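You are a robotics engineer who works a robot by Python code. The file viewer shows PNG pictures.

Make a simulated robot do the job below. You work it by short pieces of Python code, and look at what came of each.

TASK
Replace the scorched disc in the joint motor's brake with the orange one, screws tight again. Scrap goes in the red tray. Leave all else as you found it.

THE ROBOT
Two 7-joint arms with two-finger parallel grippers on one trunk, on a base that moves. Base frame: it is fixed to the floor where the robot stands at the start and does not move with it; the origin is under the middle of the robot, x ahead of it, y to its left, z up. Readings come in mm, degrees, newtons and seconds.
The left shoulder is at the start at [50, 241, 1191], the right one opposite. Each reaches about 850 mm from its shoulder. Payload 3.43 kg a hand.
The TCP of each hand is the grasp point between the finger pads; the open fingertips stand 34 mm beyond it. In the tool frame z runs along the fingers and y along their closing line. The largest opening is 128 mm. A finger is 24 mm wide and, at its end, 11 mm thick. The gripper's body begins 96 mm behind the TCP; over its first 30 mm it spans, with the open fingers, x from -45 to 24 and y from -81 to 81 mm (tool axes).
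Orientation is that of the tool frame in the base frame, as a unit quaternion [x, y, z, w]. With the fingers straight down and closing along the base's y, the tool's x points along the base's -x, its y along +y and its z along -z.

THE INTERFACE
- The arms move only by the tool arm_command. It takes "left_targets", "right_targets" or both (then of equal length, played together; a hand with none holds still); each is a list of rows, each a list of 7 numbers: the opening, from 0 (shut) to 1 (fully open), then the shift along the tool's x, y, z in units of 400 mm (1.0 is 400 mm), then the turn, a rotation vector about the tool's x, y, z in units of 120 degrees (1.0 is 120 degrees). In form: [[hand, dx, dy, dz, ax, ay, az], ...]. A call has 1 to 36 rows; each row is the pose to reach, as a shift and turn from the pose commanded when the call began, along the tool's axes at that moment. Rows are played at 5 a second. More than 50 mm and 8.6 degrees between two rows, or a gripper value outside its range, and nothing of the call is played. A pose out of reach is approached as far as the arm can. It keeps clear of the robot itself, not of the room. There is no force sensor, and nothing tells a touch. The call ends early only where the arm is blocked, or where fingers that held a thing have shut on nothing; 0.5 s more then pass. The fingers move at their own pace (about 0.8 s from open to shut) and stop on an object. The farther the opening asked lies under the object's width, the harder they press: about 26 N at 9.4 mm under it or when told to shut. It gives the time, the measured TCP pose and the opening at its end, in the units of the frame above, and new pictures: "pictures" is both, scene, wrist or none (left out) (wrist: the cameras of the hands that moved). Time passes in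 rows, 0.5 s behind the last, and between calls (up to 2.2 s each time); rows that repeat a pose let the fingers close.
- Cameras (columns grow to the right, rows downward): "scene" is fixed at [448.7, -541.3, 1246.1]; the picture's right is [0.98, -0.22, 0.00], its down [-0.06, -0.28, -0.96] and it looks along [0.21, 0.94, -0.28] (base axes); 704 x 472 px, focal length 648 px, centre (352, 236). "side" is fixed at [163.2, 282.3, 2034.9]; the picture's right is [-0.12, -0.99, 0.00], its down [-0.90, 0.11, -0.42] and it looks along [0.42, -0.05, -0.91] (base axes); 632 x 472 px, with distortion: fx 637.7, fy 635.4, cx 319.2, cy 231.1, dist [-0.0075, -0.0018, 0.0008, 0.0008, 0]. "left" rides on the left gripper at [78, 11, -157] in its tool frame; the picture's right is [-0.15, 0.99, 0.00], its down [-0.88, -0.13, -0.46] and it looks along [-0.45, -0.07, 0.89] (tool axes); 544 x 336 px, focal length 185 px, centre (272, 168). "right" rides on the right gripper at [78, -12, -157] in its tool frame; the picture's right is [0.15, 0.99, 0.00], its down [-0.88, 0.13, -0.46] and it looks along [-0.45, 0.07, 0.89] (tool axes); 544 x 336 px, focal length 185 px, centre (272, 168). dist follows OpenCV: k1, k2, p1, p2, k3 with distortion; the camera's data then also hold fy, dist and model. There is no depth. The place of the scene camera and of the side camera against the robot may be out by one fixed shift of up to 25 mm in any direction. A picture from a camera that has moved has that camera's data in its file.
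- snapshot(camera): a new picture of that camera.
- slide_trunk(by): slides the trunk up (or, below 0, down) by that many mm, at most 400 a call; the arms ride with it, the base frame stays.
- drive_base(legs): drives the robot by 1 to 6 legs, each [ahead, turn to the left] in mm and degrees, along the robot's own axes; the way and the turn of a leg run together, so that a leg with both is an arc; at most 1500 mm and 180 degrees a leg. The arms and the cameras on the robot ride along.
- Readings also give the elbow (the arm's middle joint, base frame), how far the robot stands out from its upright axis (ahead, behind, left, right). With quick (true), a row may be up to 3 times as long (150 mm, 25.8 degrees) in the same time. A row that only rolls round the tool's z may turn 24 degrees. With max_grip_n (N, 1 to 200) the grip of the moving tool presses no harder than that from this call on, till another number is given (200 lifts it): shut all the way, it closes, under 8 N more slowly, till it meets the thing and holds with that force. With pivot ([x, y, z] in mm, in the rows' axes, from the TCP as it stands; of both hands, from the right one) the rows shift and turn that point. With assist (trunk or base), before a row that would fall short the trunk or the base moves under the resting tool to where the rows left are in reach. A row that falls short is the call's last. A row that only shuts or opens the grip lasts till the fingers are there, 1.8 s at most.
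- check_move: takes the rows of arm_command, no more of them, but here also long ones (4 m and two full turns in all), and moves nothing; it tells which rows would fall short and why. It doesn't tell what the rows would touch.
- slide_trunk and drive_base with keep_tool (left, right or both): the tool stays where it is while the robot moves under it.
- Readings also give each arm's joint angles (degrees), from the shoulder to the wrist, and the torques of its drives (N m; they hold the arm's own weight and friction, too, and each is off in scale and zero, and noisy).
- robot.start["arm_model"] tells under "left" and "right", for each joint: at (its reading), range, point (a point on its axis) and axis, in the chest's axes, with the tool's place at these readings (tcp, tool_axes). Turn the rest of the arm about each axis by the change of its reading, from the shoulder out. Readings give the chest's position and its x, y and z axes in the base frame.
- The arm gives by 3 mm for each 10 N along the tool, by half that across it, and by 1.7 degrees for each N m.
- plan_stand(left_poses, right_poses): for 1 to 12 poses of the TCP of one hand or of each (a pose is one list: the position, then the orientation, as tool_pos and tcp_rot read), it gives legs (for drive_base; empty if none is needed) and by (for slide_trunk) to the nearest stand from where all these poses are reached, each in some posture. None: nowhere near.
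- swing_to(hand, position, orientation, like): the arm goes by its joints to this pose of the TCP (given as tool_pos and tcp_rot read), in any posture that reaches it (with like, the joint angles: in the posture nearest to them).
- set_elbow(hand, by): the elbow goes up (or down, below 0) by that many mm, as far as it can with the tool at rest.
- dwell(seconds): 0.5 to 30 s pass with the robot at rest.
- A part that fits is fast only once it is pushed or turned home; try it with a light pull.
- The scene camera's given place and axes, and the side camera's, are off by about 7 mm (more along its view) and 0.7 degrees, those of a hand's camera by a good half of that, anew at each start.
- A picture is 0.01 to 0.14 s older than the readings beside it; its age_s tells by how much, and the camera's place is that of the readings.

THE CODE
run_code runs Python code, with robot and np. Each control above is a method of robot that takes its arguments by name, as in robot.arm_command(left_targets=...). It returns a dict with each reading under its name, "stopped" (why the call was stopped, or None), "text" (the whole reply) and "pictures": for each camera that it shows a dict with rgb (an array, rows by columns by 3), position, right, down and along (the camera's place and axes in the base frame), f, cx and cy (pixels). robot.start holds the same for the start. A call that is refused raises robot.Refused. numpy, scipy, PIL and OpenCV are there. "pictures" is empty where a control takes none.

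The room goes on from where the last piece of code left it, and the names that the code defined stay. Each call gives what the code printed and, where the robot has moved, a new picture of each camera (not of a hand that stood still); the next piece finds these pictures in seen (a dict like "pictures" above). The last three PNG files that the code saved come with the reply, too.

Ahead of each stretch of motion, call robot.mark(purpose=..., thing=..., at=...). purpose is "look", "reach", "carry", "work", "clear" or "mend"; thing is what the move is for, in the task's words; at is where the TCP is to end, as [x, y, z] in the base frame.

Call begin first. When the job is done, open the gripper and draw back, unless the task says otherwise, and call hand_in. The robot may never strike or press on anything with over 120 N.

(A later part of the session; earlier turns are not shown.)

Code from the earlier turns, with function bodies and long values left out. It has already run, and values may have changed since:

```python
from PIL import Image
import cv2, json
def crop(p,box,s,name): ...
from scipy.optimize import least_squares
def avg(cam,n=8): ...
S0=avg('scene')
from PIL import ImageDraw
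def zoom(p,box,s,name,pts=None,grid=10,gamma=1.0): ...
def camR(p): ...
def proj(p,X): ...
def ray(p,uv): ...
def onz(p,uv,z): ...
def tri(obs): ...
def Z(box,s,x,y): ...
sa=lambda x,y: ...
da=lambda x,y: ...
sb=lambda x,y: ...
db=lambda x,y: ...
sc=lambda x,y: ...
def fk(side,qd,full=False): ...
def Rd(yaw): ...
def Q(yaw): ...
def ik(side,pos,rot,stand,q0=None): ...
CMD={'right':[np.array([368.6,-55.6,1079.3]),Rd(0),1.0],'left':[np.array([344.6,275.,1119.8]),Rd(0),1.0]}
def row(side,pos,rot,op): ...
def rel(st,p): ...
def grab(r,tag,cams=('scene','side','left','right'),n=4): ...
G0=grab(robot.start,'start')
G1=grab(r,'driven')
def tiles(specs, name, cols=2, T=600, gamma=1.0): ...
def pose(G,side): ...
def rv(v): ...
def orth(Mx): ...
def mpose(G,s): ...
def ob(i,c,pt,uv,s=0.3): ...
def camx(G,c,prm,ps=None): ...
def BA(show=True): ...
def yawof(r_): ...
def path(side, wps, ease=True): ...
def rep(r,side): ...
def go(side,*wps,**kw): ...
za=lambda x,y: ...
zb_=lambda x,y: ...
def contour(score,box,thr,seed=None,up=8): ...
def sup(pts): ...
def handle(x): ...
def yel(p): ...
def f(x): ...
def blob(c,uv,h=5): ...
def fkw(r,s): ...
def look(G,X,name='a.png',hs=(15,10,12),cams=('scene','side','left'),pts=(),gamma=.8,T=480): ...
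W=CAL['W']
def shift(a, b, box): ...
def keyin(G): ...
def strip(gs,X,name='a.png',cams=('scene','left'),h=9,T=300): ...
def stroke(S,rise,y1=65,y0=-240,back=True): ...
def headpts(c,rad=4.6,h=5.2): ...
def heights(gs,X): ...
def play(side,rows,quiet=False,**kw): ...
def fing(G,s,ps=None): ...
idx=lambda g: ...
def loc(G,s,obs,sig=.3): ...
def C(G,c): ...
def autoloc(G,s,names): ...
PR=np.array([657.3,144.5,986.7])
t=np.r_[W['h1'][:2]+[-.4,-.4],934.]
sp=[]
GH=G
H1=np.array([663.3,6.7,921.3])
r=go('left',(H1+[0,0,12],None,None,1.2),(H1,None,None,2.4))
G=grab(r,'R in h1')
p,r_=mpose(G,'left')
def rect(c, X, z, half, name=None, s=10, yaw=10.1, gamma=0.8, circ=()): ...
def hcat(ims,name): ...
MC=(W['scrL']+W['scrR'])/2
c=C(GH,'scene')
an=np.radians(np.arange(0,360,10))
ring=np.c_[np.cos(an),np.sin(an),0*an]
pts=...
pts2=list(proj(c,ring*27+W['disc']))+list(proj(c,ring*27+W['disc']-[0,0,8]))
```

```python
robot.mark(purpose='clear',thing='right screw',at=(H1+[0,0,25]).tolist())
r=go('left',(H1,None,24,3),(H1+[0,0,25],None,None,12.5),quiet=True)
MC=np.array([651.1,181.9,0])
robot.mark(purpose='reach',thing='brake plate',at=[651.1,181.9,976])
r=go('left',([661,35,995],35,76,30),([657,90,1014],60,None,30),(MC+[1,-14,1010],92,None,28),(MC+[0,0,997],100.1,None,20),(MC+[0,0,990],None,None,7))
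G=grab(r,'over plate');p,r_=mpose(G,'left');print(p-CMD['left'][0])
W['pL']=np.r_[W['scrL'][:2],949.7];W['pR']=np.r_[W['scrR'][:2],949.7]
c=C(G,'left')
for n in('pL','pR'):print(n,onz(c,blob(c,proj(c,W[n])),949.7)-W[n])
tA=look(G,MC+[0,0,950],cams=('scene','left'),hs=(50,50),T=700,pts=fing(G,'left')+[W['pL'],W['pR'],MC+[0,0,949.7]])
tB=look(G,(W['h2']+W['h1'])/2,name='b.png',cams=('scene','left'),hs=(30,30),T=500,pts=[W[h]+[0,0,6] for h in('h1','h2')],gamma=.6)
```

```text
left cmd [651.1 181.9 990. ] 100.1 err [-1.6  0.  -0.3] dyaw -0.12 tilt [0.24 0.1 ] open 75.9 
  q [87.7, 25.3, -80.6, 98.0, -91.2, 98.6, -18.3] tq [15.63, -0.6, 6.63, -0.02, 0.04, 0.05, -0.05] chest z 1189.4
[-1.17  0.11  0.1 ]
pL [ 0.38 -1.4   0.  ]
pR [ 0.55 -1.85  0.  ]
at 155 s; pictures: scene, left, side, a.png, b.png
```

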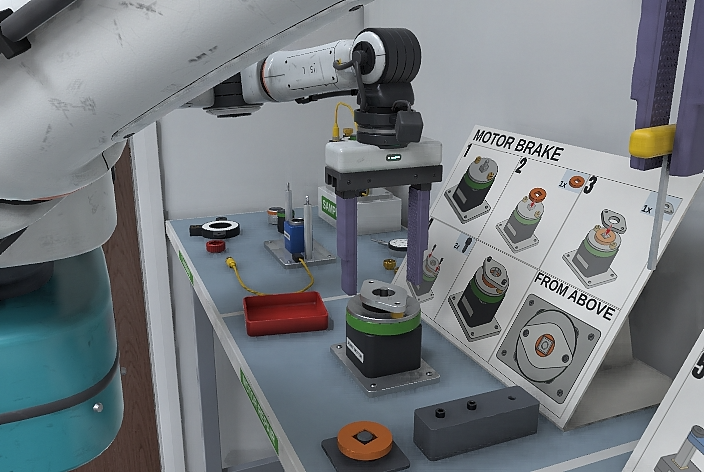

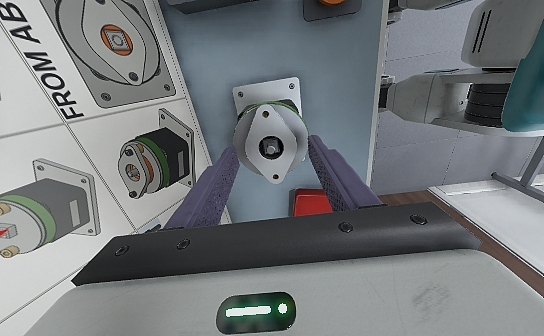

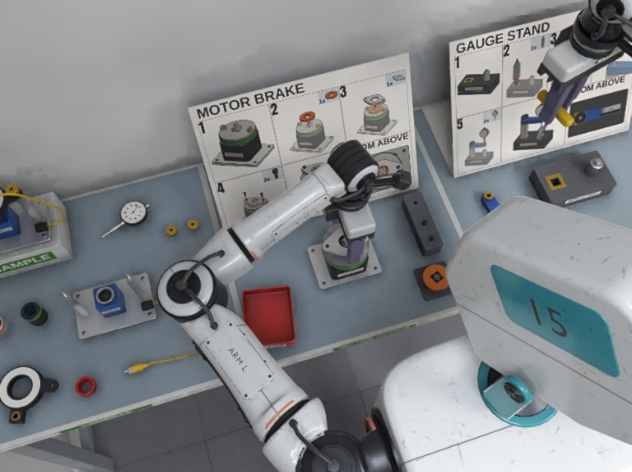

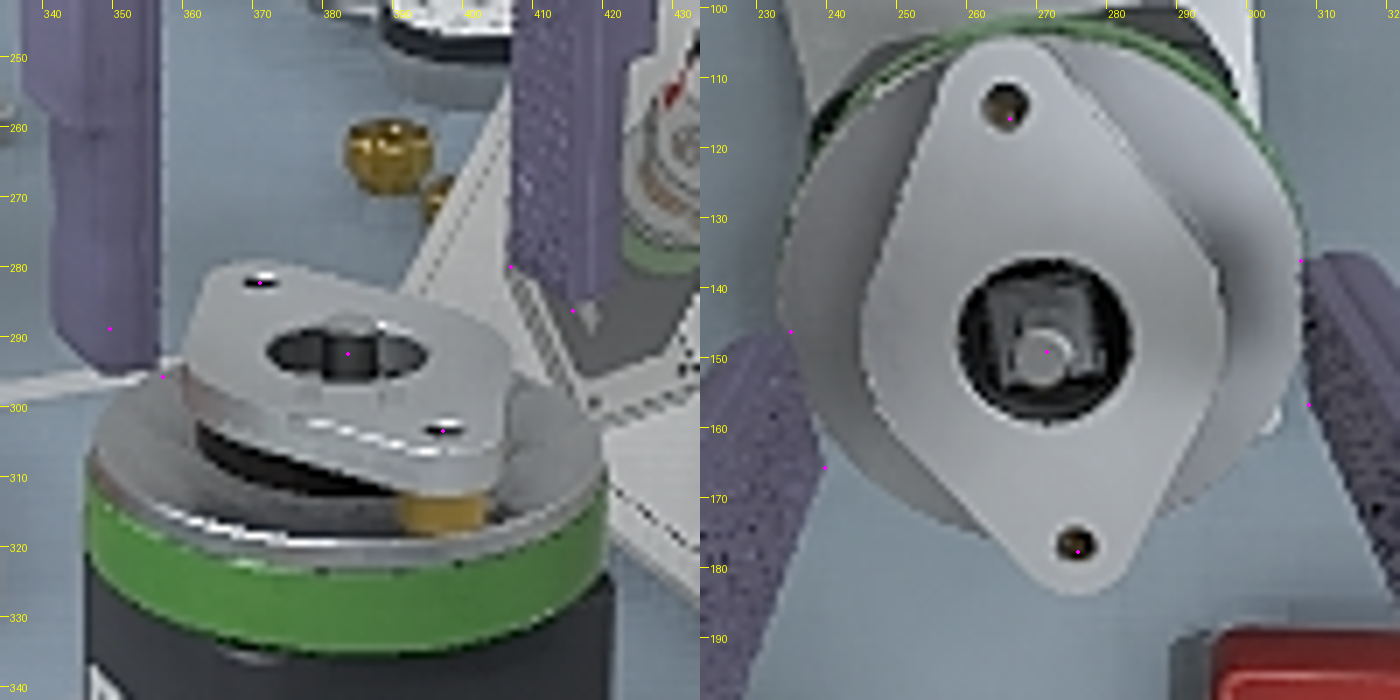

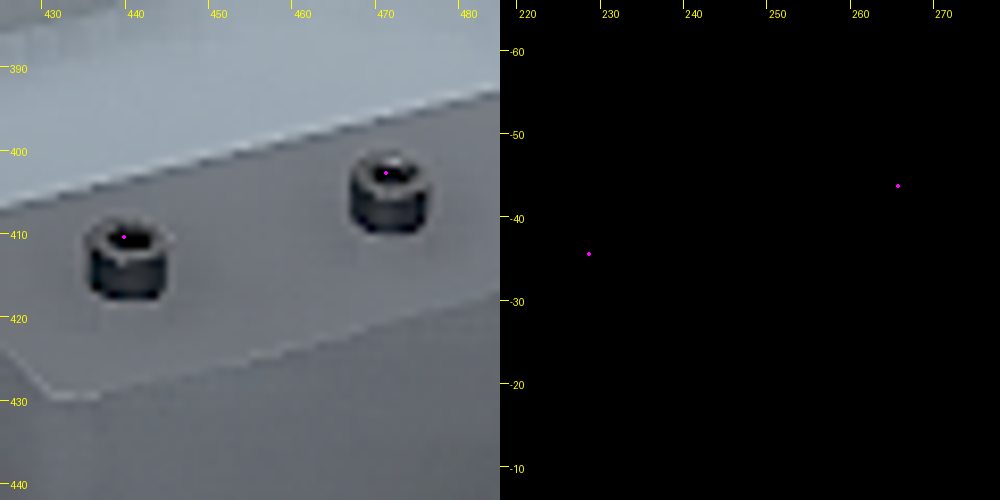

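```python
GPL0=G
PP=np.array([652.5,180.5,976.4])
r=go('left',(PP+[0,0,9],None,None,5),(PP,None,None,4.5),(PP,None,0,4),max_grip_n=25)
G=grab(r,'plate gripped');GPL1=G;p,r_=mpose(G,'left');print(p-CMD['left'][0])
tA=look(G,MC+[0,0,950],cams=('scene','left'),hs=(50,50),T=700,pts=fing(G,'left')+[W['pL'],W['pR'],MC+[0,0,949.7]])
```

```text
left cmd [652.5 180.5 976.4] 100.1 err [-2.  -0.6  0.8] dyaw -0.12 tilt [0.15 0.18] open 57.0 
  q [86.4, 24.9, -81.5, 97.5, -92.5, 97.4, -18.6] tq [15.02, -0.12, 6.59, 0.44, 0.0, -0.06, -0.02] chest z 1189.4
[-1.6  -0.56  0.92]
at 157 s; pictures: scene, left, side, a.png
```

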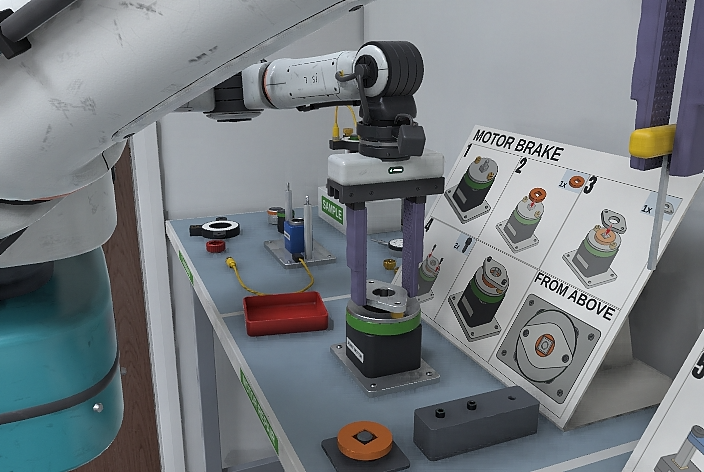

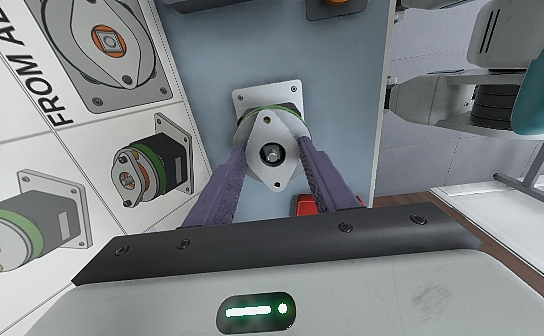

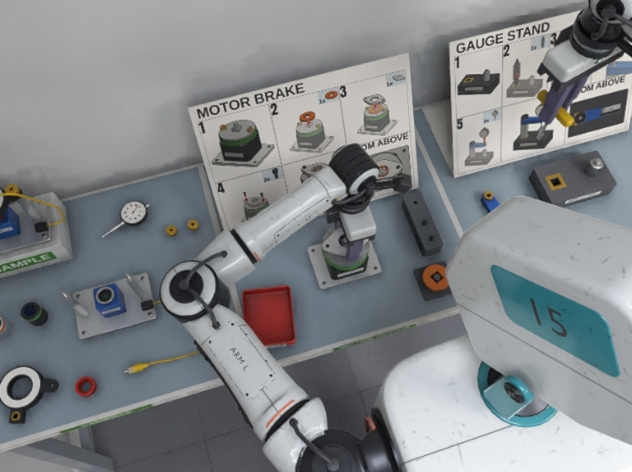

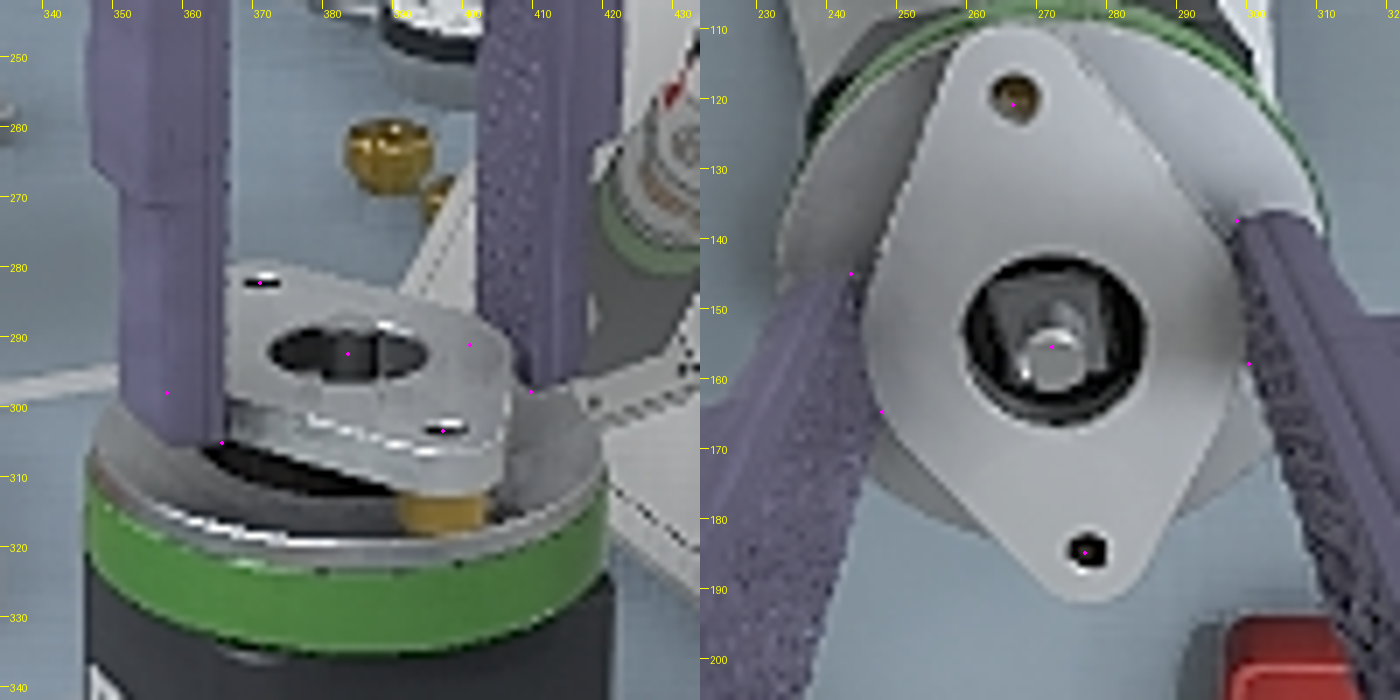

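```python
PB=np.array([549,165,884.4])
robot.mark(purpose='carry',thing='brake plate to the bench',at=PB.tolist())
r=go('left',(PP+[0,0,4],None,None,4),(PP+[0,0,28],None,None,12),([625,176,1010],None,None,28),([570,168,1003],None,None,30),([551,165,975],None,None,34),(PB+[0,0,20],None,None,26),(PB+[0,0,5],None,None,15),(PB,None,None,2.5))
G=grab(r,'plate down');p,r_=mpose(G,'left');print(p-CMD['left'][0]);GPD=G
tA=look(G,PB-[0,0,30],cams=('scene','left'),hs=(50,50),T=600,pts=fing(G,'left'))
tB=look(G,MC+[0,0,942],name='b.png',cams=('scene','left'),hs=(45,60),T=700)
```

```text
left cmd [549.  165.  884.4] 100.1 err [-1.9  0.  -0.4] dyaw -0.28 tilt [-0.09  0.07] open 57.0 
  q [75.8, 30.2, -89.1, 119.1, -103.8, 90.6, -2.0] tq [12.04, 0.05, 5.35, 1.14, -0.32, -0.05, 0.08] chest z 1189.5
[-1.88 -0.68  0.06]
at 160 s; pictures: scene, left, side, a.png, b.png
```

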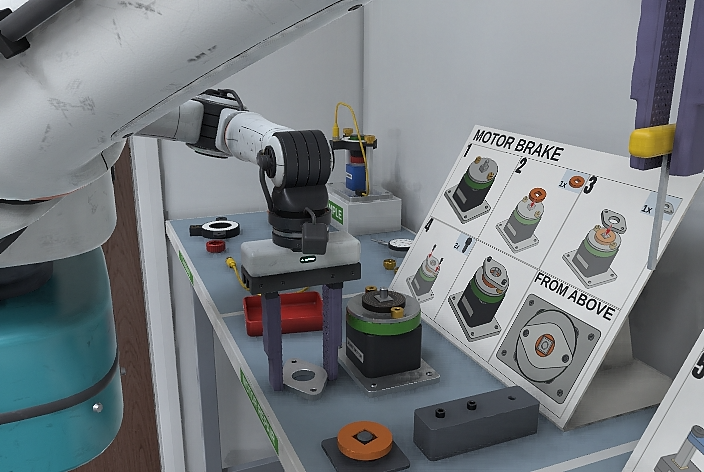

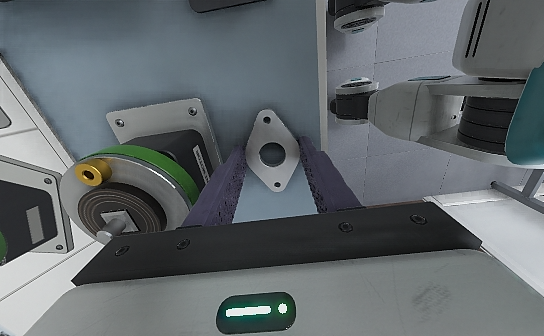

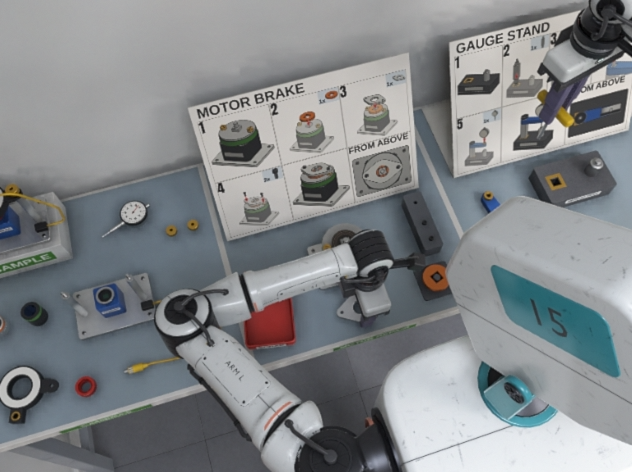

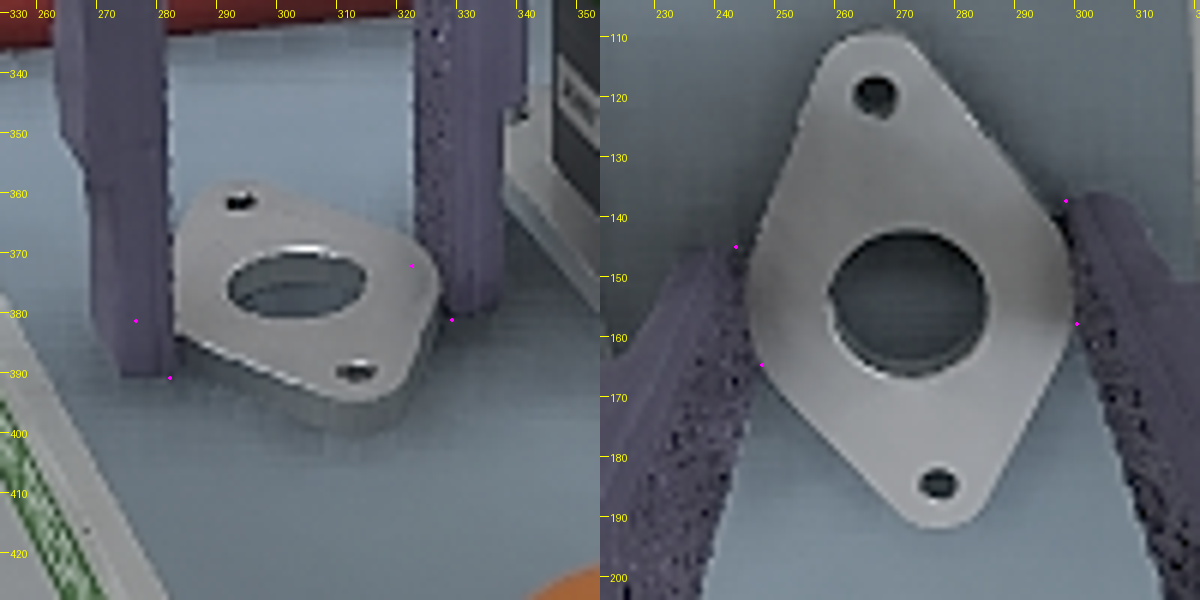

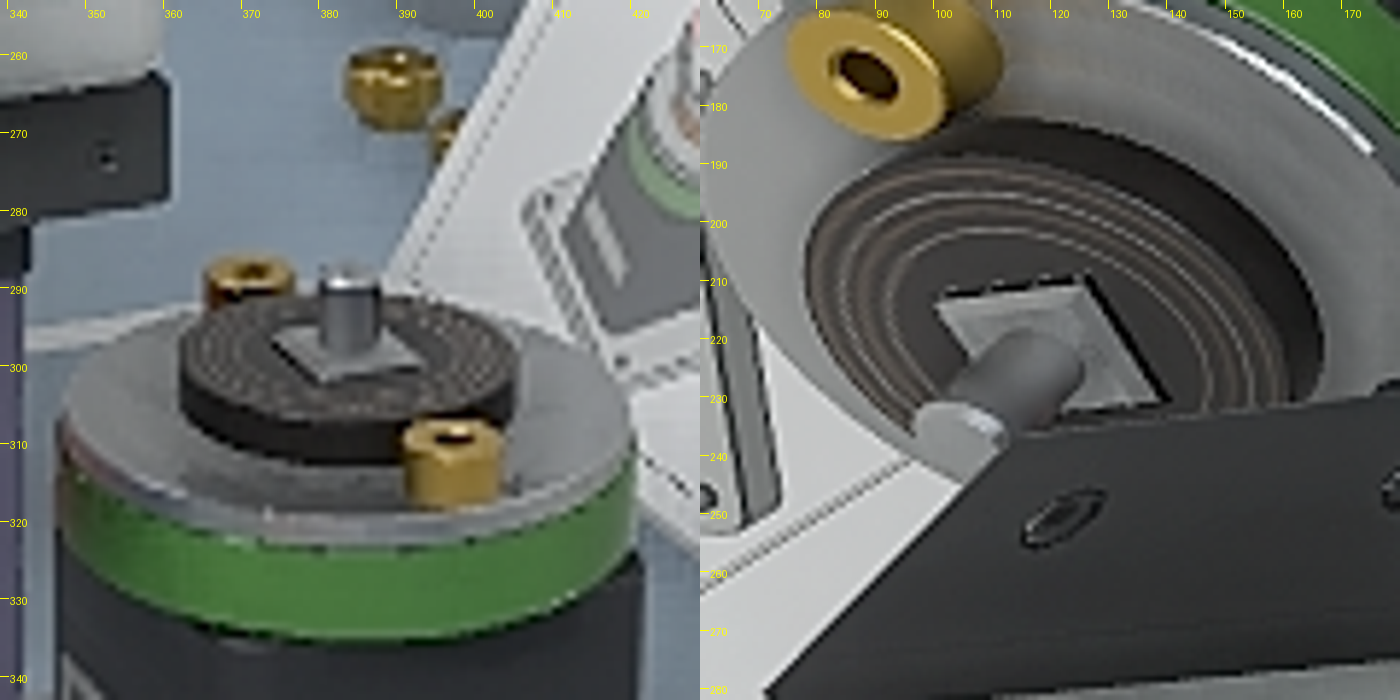

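```python
robot.mark(purpose='clear',thing='brake plate',at=[551,165,975])
r=go('left',(PB,None,72,3),(PB+[0,0,16],None,None,16),([551,165,975],None,None,38),quiet=True)
robot.mark(purpose='reach',thing='scorched disc',at=[652.5,181,968.6])
t=np.array([652.4,181.2,981])
r=go('left',([570,168,1003],None,None,35),([630,177,1008],None,None,31),(t+[-2,0,16],None,None,24),(t+[0,0,4],None,None,13),(t,None,None,4))
G=grab(r,'over old disc');p,r_=mpose(G,'left');print(p-CMD['left'][0]);GOD=G
hcat([rect(C(G,'left'),MC,941.5,50,s=8),rect(C(GPD,'left'),MC,941.5,50,s=8)],'a.png')
tB=look(G,MC+[0,0,942],name='b.png',cams=('scene',),hs=(45,),T=700,pts=fing(G,'left'))
```

```text
left cmd [652.4 181.2 981. ] 100.1 err [ 0.5  0.4 -1.1] dyaw -0.28 tilt [-0.09  0.07] open 72.2 
  q [85.9, 24.8, -80.3, 97.1, -92.7, 98.5, -19.1] tq [15.54, 0.35, 6.62, 0.68, -0.07, -0.07, 0.04] chest z 1189.4
[-0.11  0.92 -1.17]
at 164 s; pictures: scene, left, side, a.png, b.png
```

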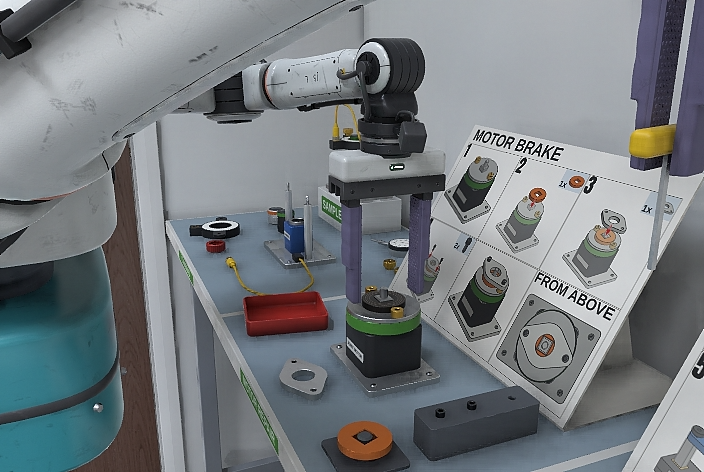

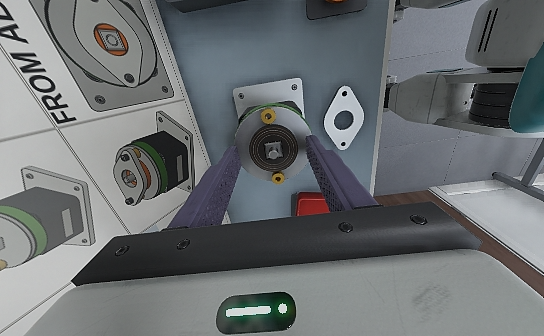

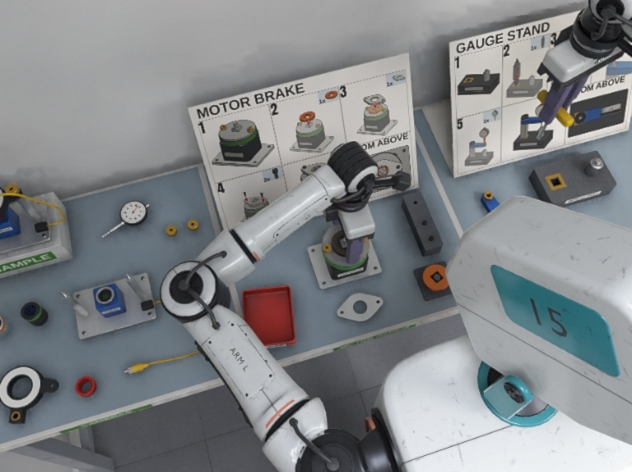

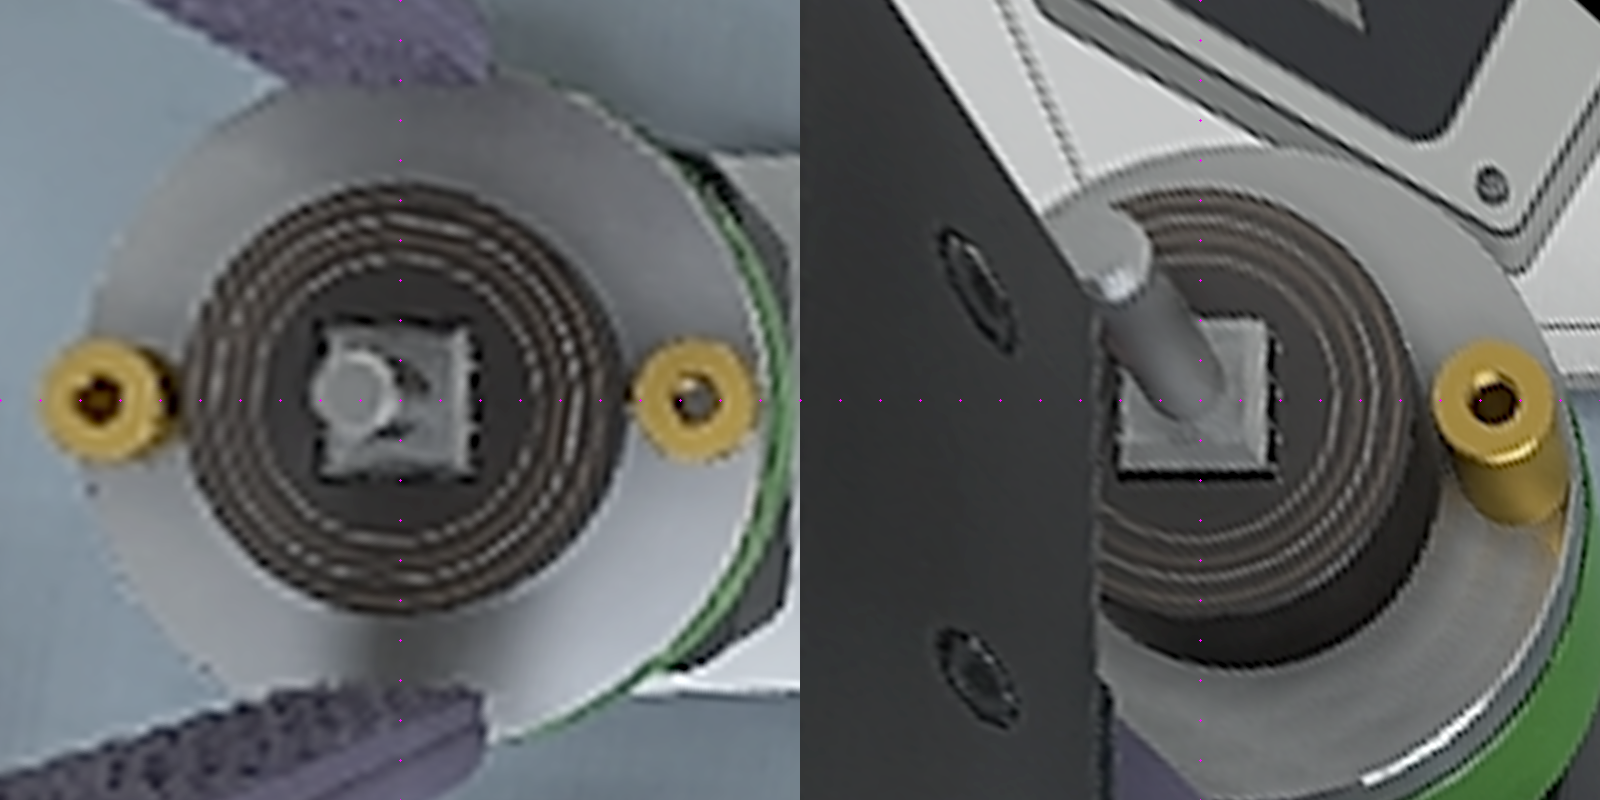

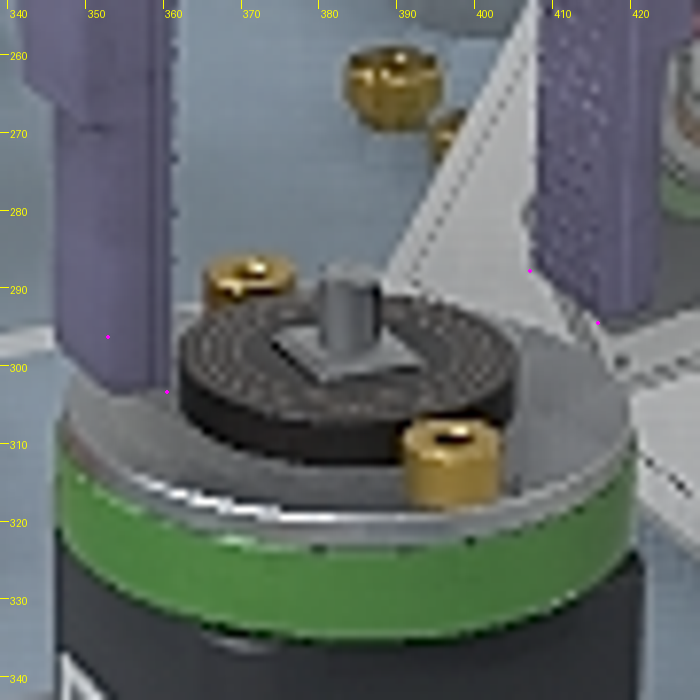

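```python
PD=np.array([651.5,181.2,969.2])
r=go('left',(PD+[0,0,8],None,None,5),(PD,None,None,4),(PD,None,0,4))
G=grab(r,'old disc gripped');GOD1=G
robot.mark(purpose='carry',thing='scorched disc to the red tray',at=[541,342,888])
r=go('left',(PD+[0,0,10],None,None,3.4),(PD+[0,0,32],None,None,11))
G=grab(r,'old disc up');GOD2=G
print([onz(C(G0,'side'),uv,872) for uv in((243,290),(290,286),(246,349),(296,345))])
print([onz(C(G1,'left'),Z((100,90),4.5,*uv),872) for uv in((840,297),(655,291),(856,62),(652,55))])
tA=look(G,MC+[0,0,955],cams=('scene','left'),hs=(50,50),T=600)
```

```text
left cmd [651.5 181.2 969.2] 100.1 err [ 0.5  0.5 -0.7] dyaw -0.12 tilt [-0.16 -0.01] open 52.6 
  q [84.8, 25.1, -81.0, 97.4, -93.8, 97.4, -19.0] tq [15.22, -0.37, 6.63, 0.43, -0.09, -0.02, -0.01] chest z 1189.4
left cmd [ 651.5  181.2 1001.2] 100.1 err [ 0.6 -0.1 -1.2] dyaw -0.12 tilt [-0.16 -0.01] open 52.6 
  q [87.8, 24.4, -78.9, 96.6, -90.8, 100.4, -18.8] tq [15.77, -0.44, 6.61, 0.06, 0.07, 0.09, -0.04] chest z 1189.4
[array([605.53, 387.82, 872.  ]), array([602.59, 296.  , 872.  ]), array([487.66, 390.54, 872.  ]), array([483.88, 296.84, 872.  ])]
[array([605.32, 392.4 , 872.  ]), array([605.93, 296.06, 872.  ]), array([488.41, 390.8 , 872.  ]), array([489.17, 297.49, 872.  ])]
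at 167 s; pictures: scene, left, side, a.png
```

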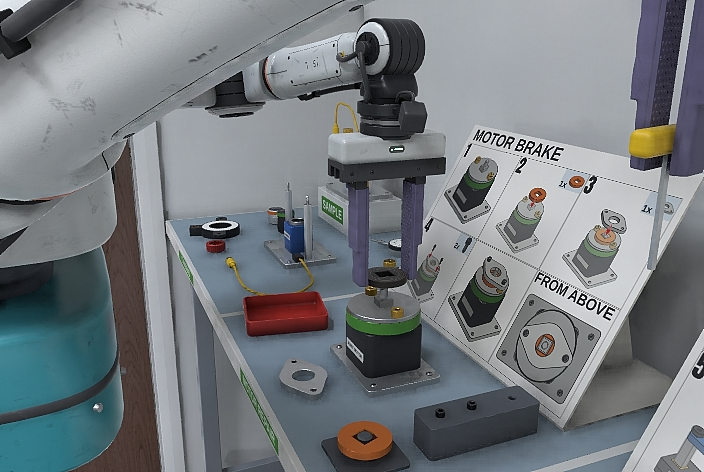

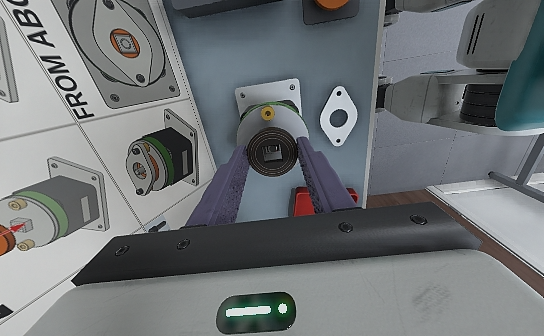

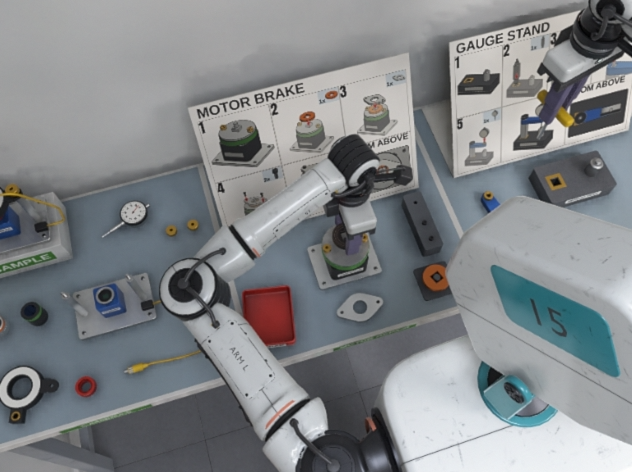

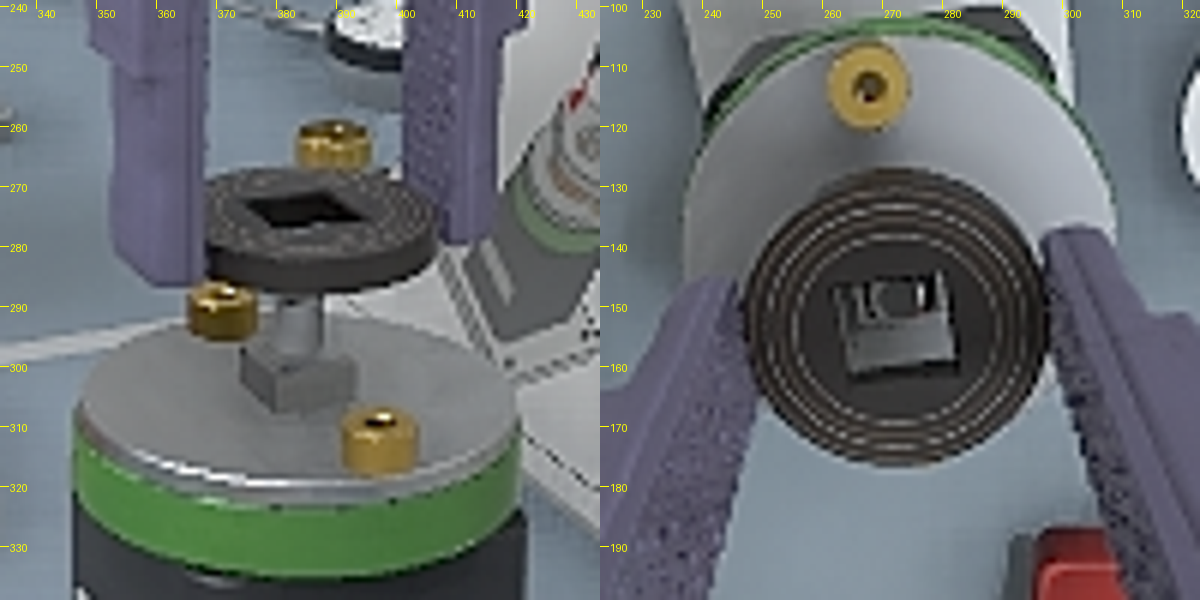

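```python
PT=np.array([547,343,888.5])
r=go('left',([620,235,1004],None,None,32),([565,320,975],None,None,38),(PT+[2,-3,45],None,None,28),(PT+[0,0,8],None,None,19),(PT,None,None,4))
G=grab(r,'in tray')
robot.mark(purpose='clear',thing='scorched disc',at=(PT+[0,0,45]).tolist())
r=go('left',(PT,None,68,3),(PT+[0,0,45],None,None,23),quiet=True)
t=np.r_[W['disc'][:2]+[.5,-.3],912]
robot.mark(purpose='reach',thing='orange disc',at=[t[0],t[1],898.5])
r=go('left',([543,300,955],None,None,30),([541,120,955],112,None,46),([575,30,945],119,None,34),(t+[0,0,16],120.4,None,18),(t+[0,0,4],None,None,12),(t,None,None,4))
G=grab(r,'over new disc');p,r_=mpose(G,'left');print(p-CMD['left'][0]);GN0=G
def orange(c): a=c['rgb'].astype(float);return a[...,0]-a[...,2]
def discfit(c,X,z):
    # square hole and rim of the orange disc, in the plane z
    s=10;half=35;I=np.array(rect(c,X,z,half,s=s,yaw=0,gamma=1)).astype(float)
    Rr=I[...,0];o=I[...,0]-I[...,2];lvl=np.median(o[o>50]);m=(o>lvl/2).astype(np.uint8)
    cs,h=cv2.findContours(m,cv2.RETR_CCOMP,cv2.CHAIN_APPROX_NONE)
    w=lambda q:np.c_[X[0]-((q[:,0,1]+.5)/s-half),X[1]-((q[:,0,0]+.5)/s-half)]
    inner=w(max([q for q,hh in zip(cs,h[0]) if hh[3]>=0],key=cv2.contourArea))
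    best=None
    for a0 in(0,30,60):
        def f(x):
            d=(inner-x[:2])@rv([0,0,x[2]])[:2,:2];return np.abs(d).max(1)-x[3]
        o_=least_squares(f,np.r_[inner.mean(0),a0,9.5],loss='soft_l1',f_scale=.3)
        if best is None or o_.cost<best.cost:best=o_
    x=best.x.copy();x[2]%=90;return x
for g in(GH,G):
    print(discfit(C(g,'left'),W['disc'],871.4),mpose(g,'left')[0],yawof(mpose(g,'left')[1]))
hcat([rect(C(G,'left'),p,871.4,45,s=8,yaw=yawof(r_)-90)],'a.png')
tB=look(G,W['disc'],name='b.png',cams=('scene',),hs=(55,),T=700,pts=fing(G,'left'))
```

```text
left cmd [547.  343.  888.5] 100.1 err [0.2 0.3 0.7] dyaw -0.12 tilt [-0.16 -0.01] open 52.6 
  q [72.8, 61.4, -83.1, 121.1, -101.2, 87.3, -31.2] tq [10.39, 1.77, 6.04, 1.07, 0.0, -0.09, -0.07] chest z 1188.6
left cmd [586.18   7.63 912.  ] 120.4 err [-1.48 -0.53 -1.2 ] dyaw -0.25 tilt [0.06 0.1 ] open 67.7 
  q [79.3, -0.3, -87.7, 94.4, -100.7, 93.2, 23.6] tq [13.27, -0.81, 6.46, 1.57, -0.07, -0.09, -0.03] chest z 1190.0
[-1.33 -0.75 -1.51]
[585.7    7.78  30.07   9.35] [661.26   5.34 933.78] 10.732119946476143
[585.09   7.3   30.49   9.27] [584.84   6.88 910.49] 120.10921564974954
at 174 s; pictures: scene, left, side, a.png, b.png
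```

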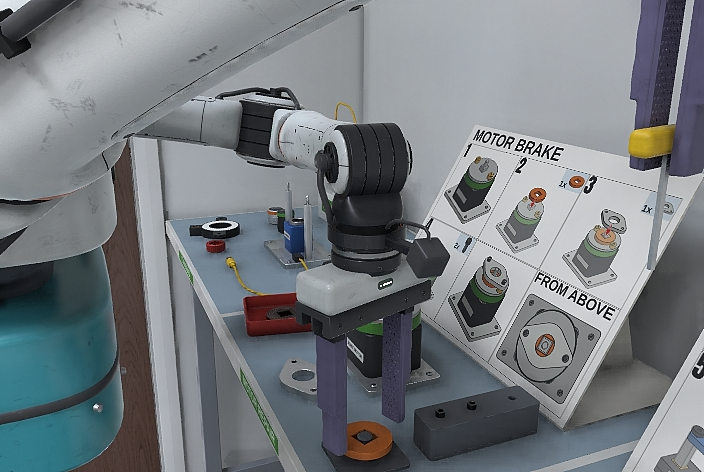

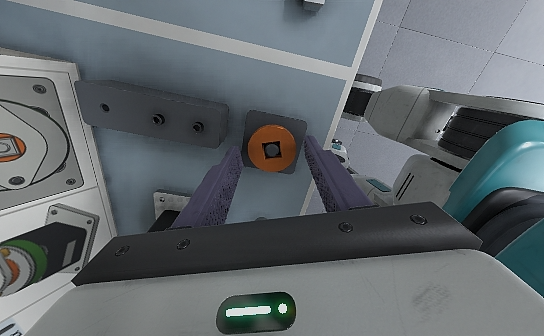

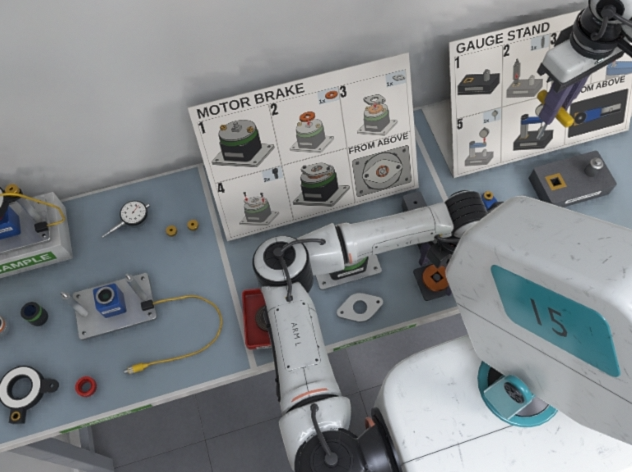

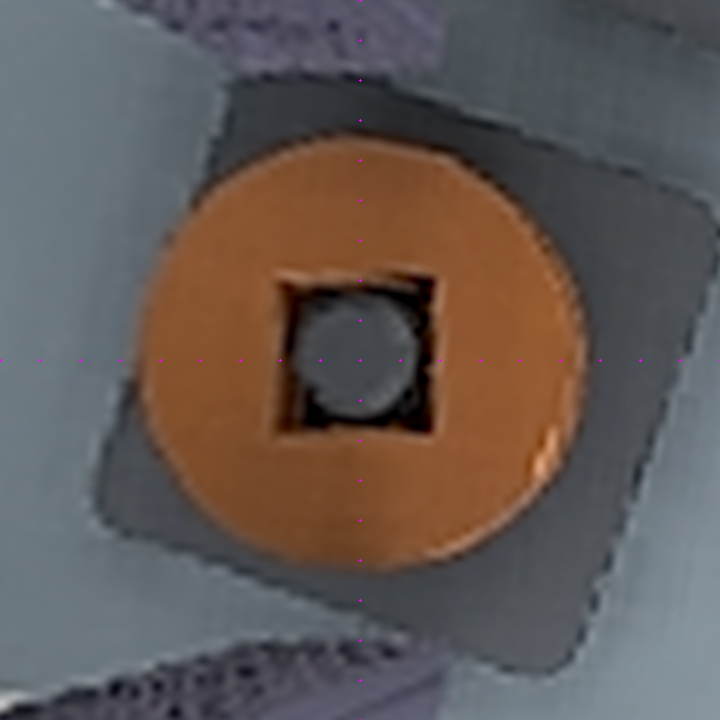

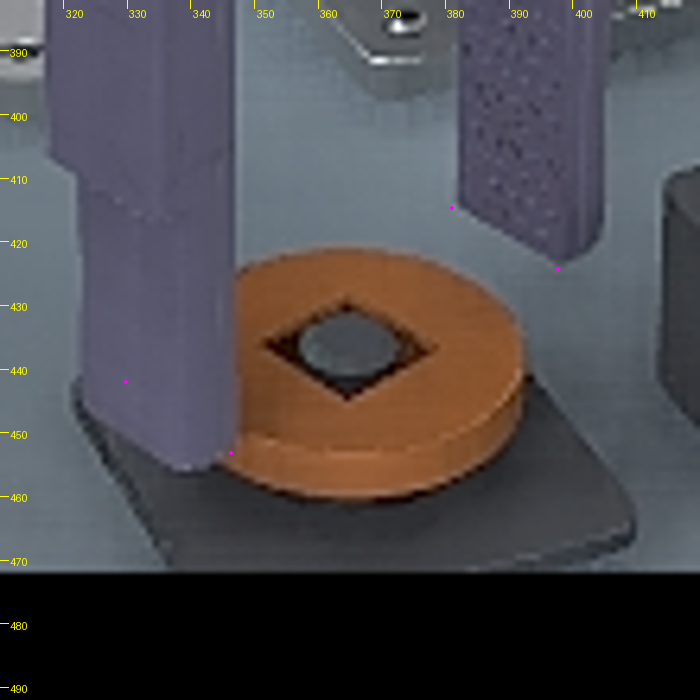

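```python
PN=np.array([586.4,7.9,900.0])
r=go('left',(PN,None,None,4),(PN,None,0,4))
G=grab(r,'new gripped');GN1=G
assert 50<r['left_opening']<56
t=np.array([651.2,181.2,983.])
robot.mark(purpose='carry',thing='orange disc onto the hub',at=[651.2,181.2,969])
r=go('left',(PN+[0,0,12],None,None,6),(PN+[2,4,50],None,None,20),([605,60,998],114,None,36),([640,152,1010],103,None,36),(t+[0,-1,20],100.1,None,18),(t+[0,0,10],None,None,10),(t,None,None,5))
G=grab(r,'new over hub');GN2=G;p,r_=mpose(G,'left');print(p-CMD['left'][0])
c=C(G,'left');zt=p[2]-27.8
print(discfit(c,p,zt),p,yawof(r_))
W['sL']=np.r_[W['scrL'][:2],941.8];W['sR']=np.r_[W['scrR'][:2],941.8]
hcat([rect(c,MC,zt,50,s=7),rect(c,MC,942,50,s=7)],'a.png')
tB=look(G,MC+[0,0,945],name='b.png',cams=('scene',),hs=(35,),T=800,pts=fing(G,'left'))
```

```text
left cmd [586.4   7.9 900. ] 120.4 err [ 0.1 -0.6  0.4] dyaw 0.01 tilt [ 0. -0.] open 52.9 
  q [78.4, -0.2, -88.6, 93.8, -101.6, 92.2, 23.3] tq [13.5, -1.61, 6.4, 1.28, -0.01, -0.03, -0.02] chest z 1190.0
left cmd [651.2 181.2 983. ] 100.1 err [-1.9 -0.7  0.3] dyaw 0.04 tilt [-0.19  0.31] open 52.9 
  q [87.3, 24.9, -81.9, 97.5, -91.6, 97.6, -18.2] tq [15.2, 0.38, 6.69, 0.5, -0.04, -0.1, 0.03] chest z 1192.6
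[-1.57 -0.53  0.37]
[649.07 180.55   8.8    9.08] [649.63 180.67 983.37] 100.18410346608138
at 180 s; pictures: scene, left, side, a.png, b.png
```

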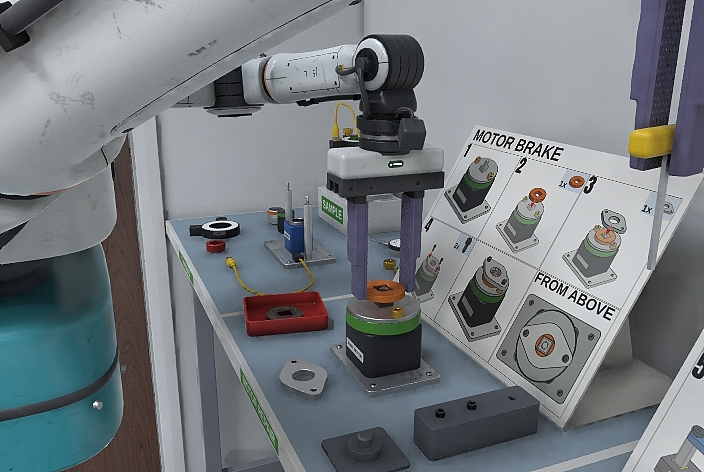

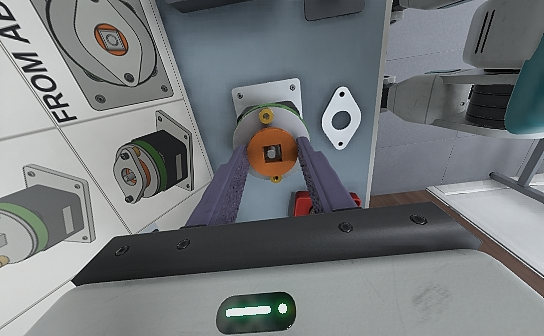

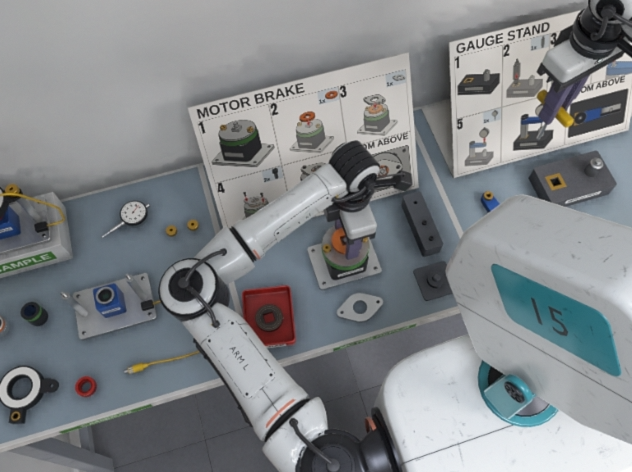

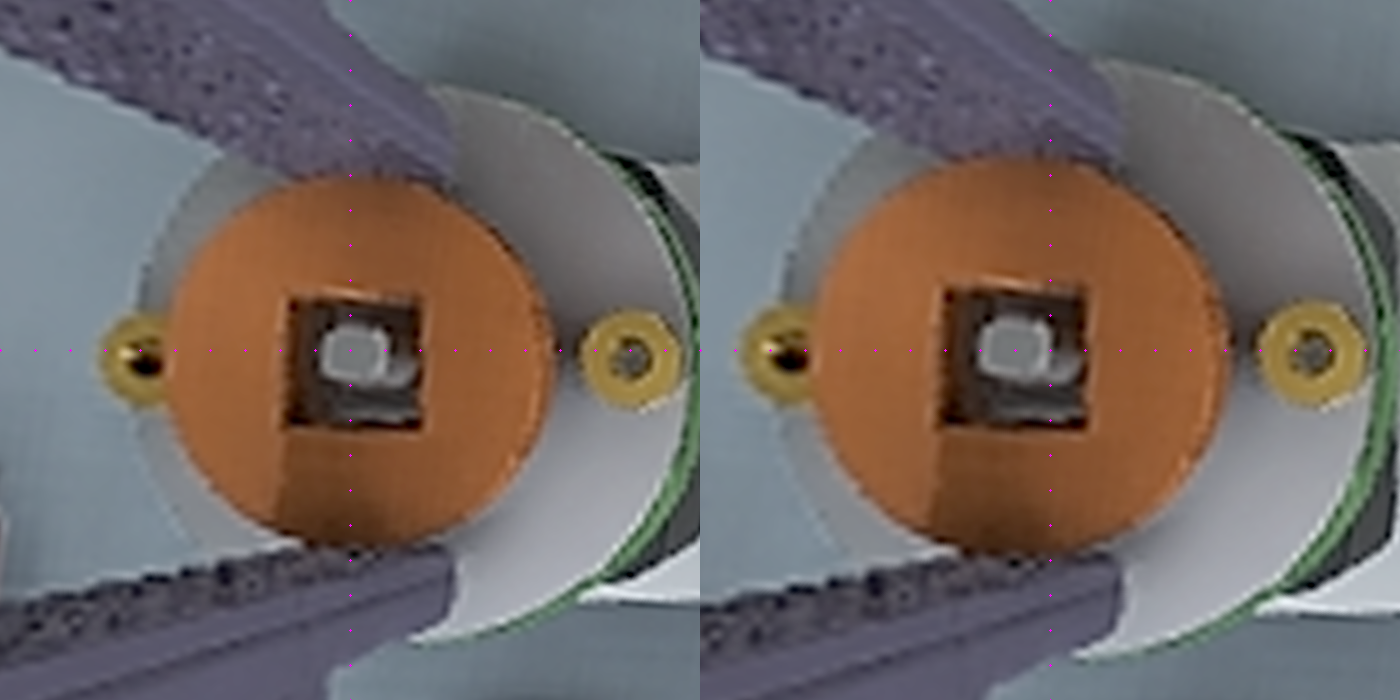

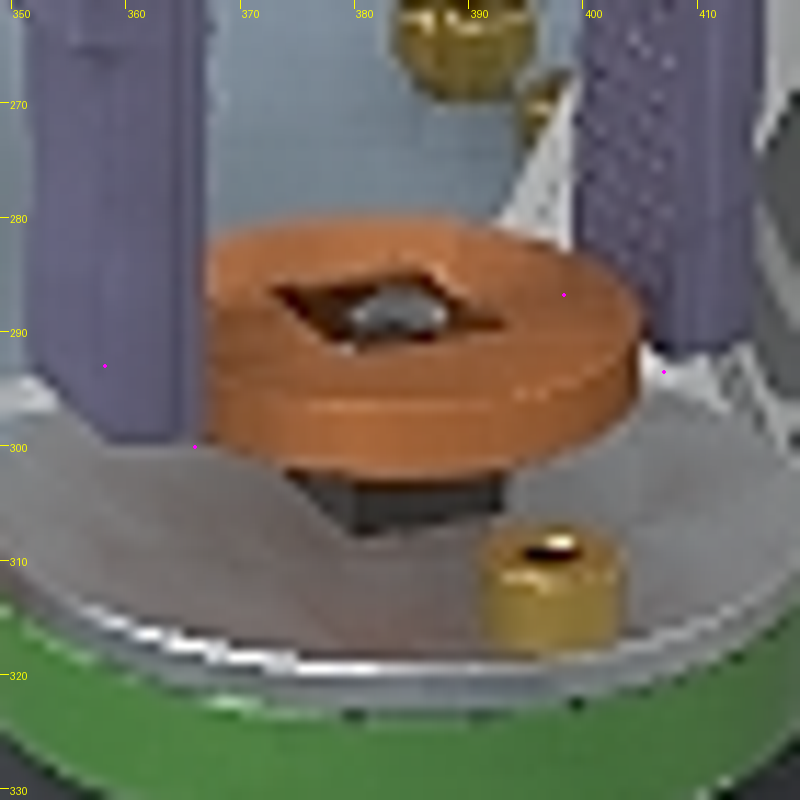

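```python
t=np.array([652.3,181.6,968.0])
r=go('left',(t+[0,0,14],100.8,None,1),(t,None,None,2))
G=grab(r,'new on hub');GN3=G;p,r_=mpose(G,'left');print(p-CMD['left'][0])
c=C(G,'left')
hcat([rect(c,MC,942,50,s=7)],'a.png')
tiles([(G['scene'],(383,300),35),(GOD1['scene'],(383,300),35)],'b.png',T=700,gamma=.8)
```

```text
left cmd [652.3 181.6 968. ] 100.8 err [1.5 0.  1.9] dyaw -0.09 tilt [-0.23 -0.1 ] open 52.9 
  q [85.9, 25.2, -82.5, 97.1, -92.7, 96.2, -18.5] tq [14.2, -0.04, 5.45, -0.1, -0.65, -0.31, 0.05] chest z 1193.4
[0.57 0.44 1.93]
at 182 s; pictures: scene, left, side, a.png, b.png
```

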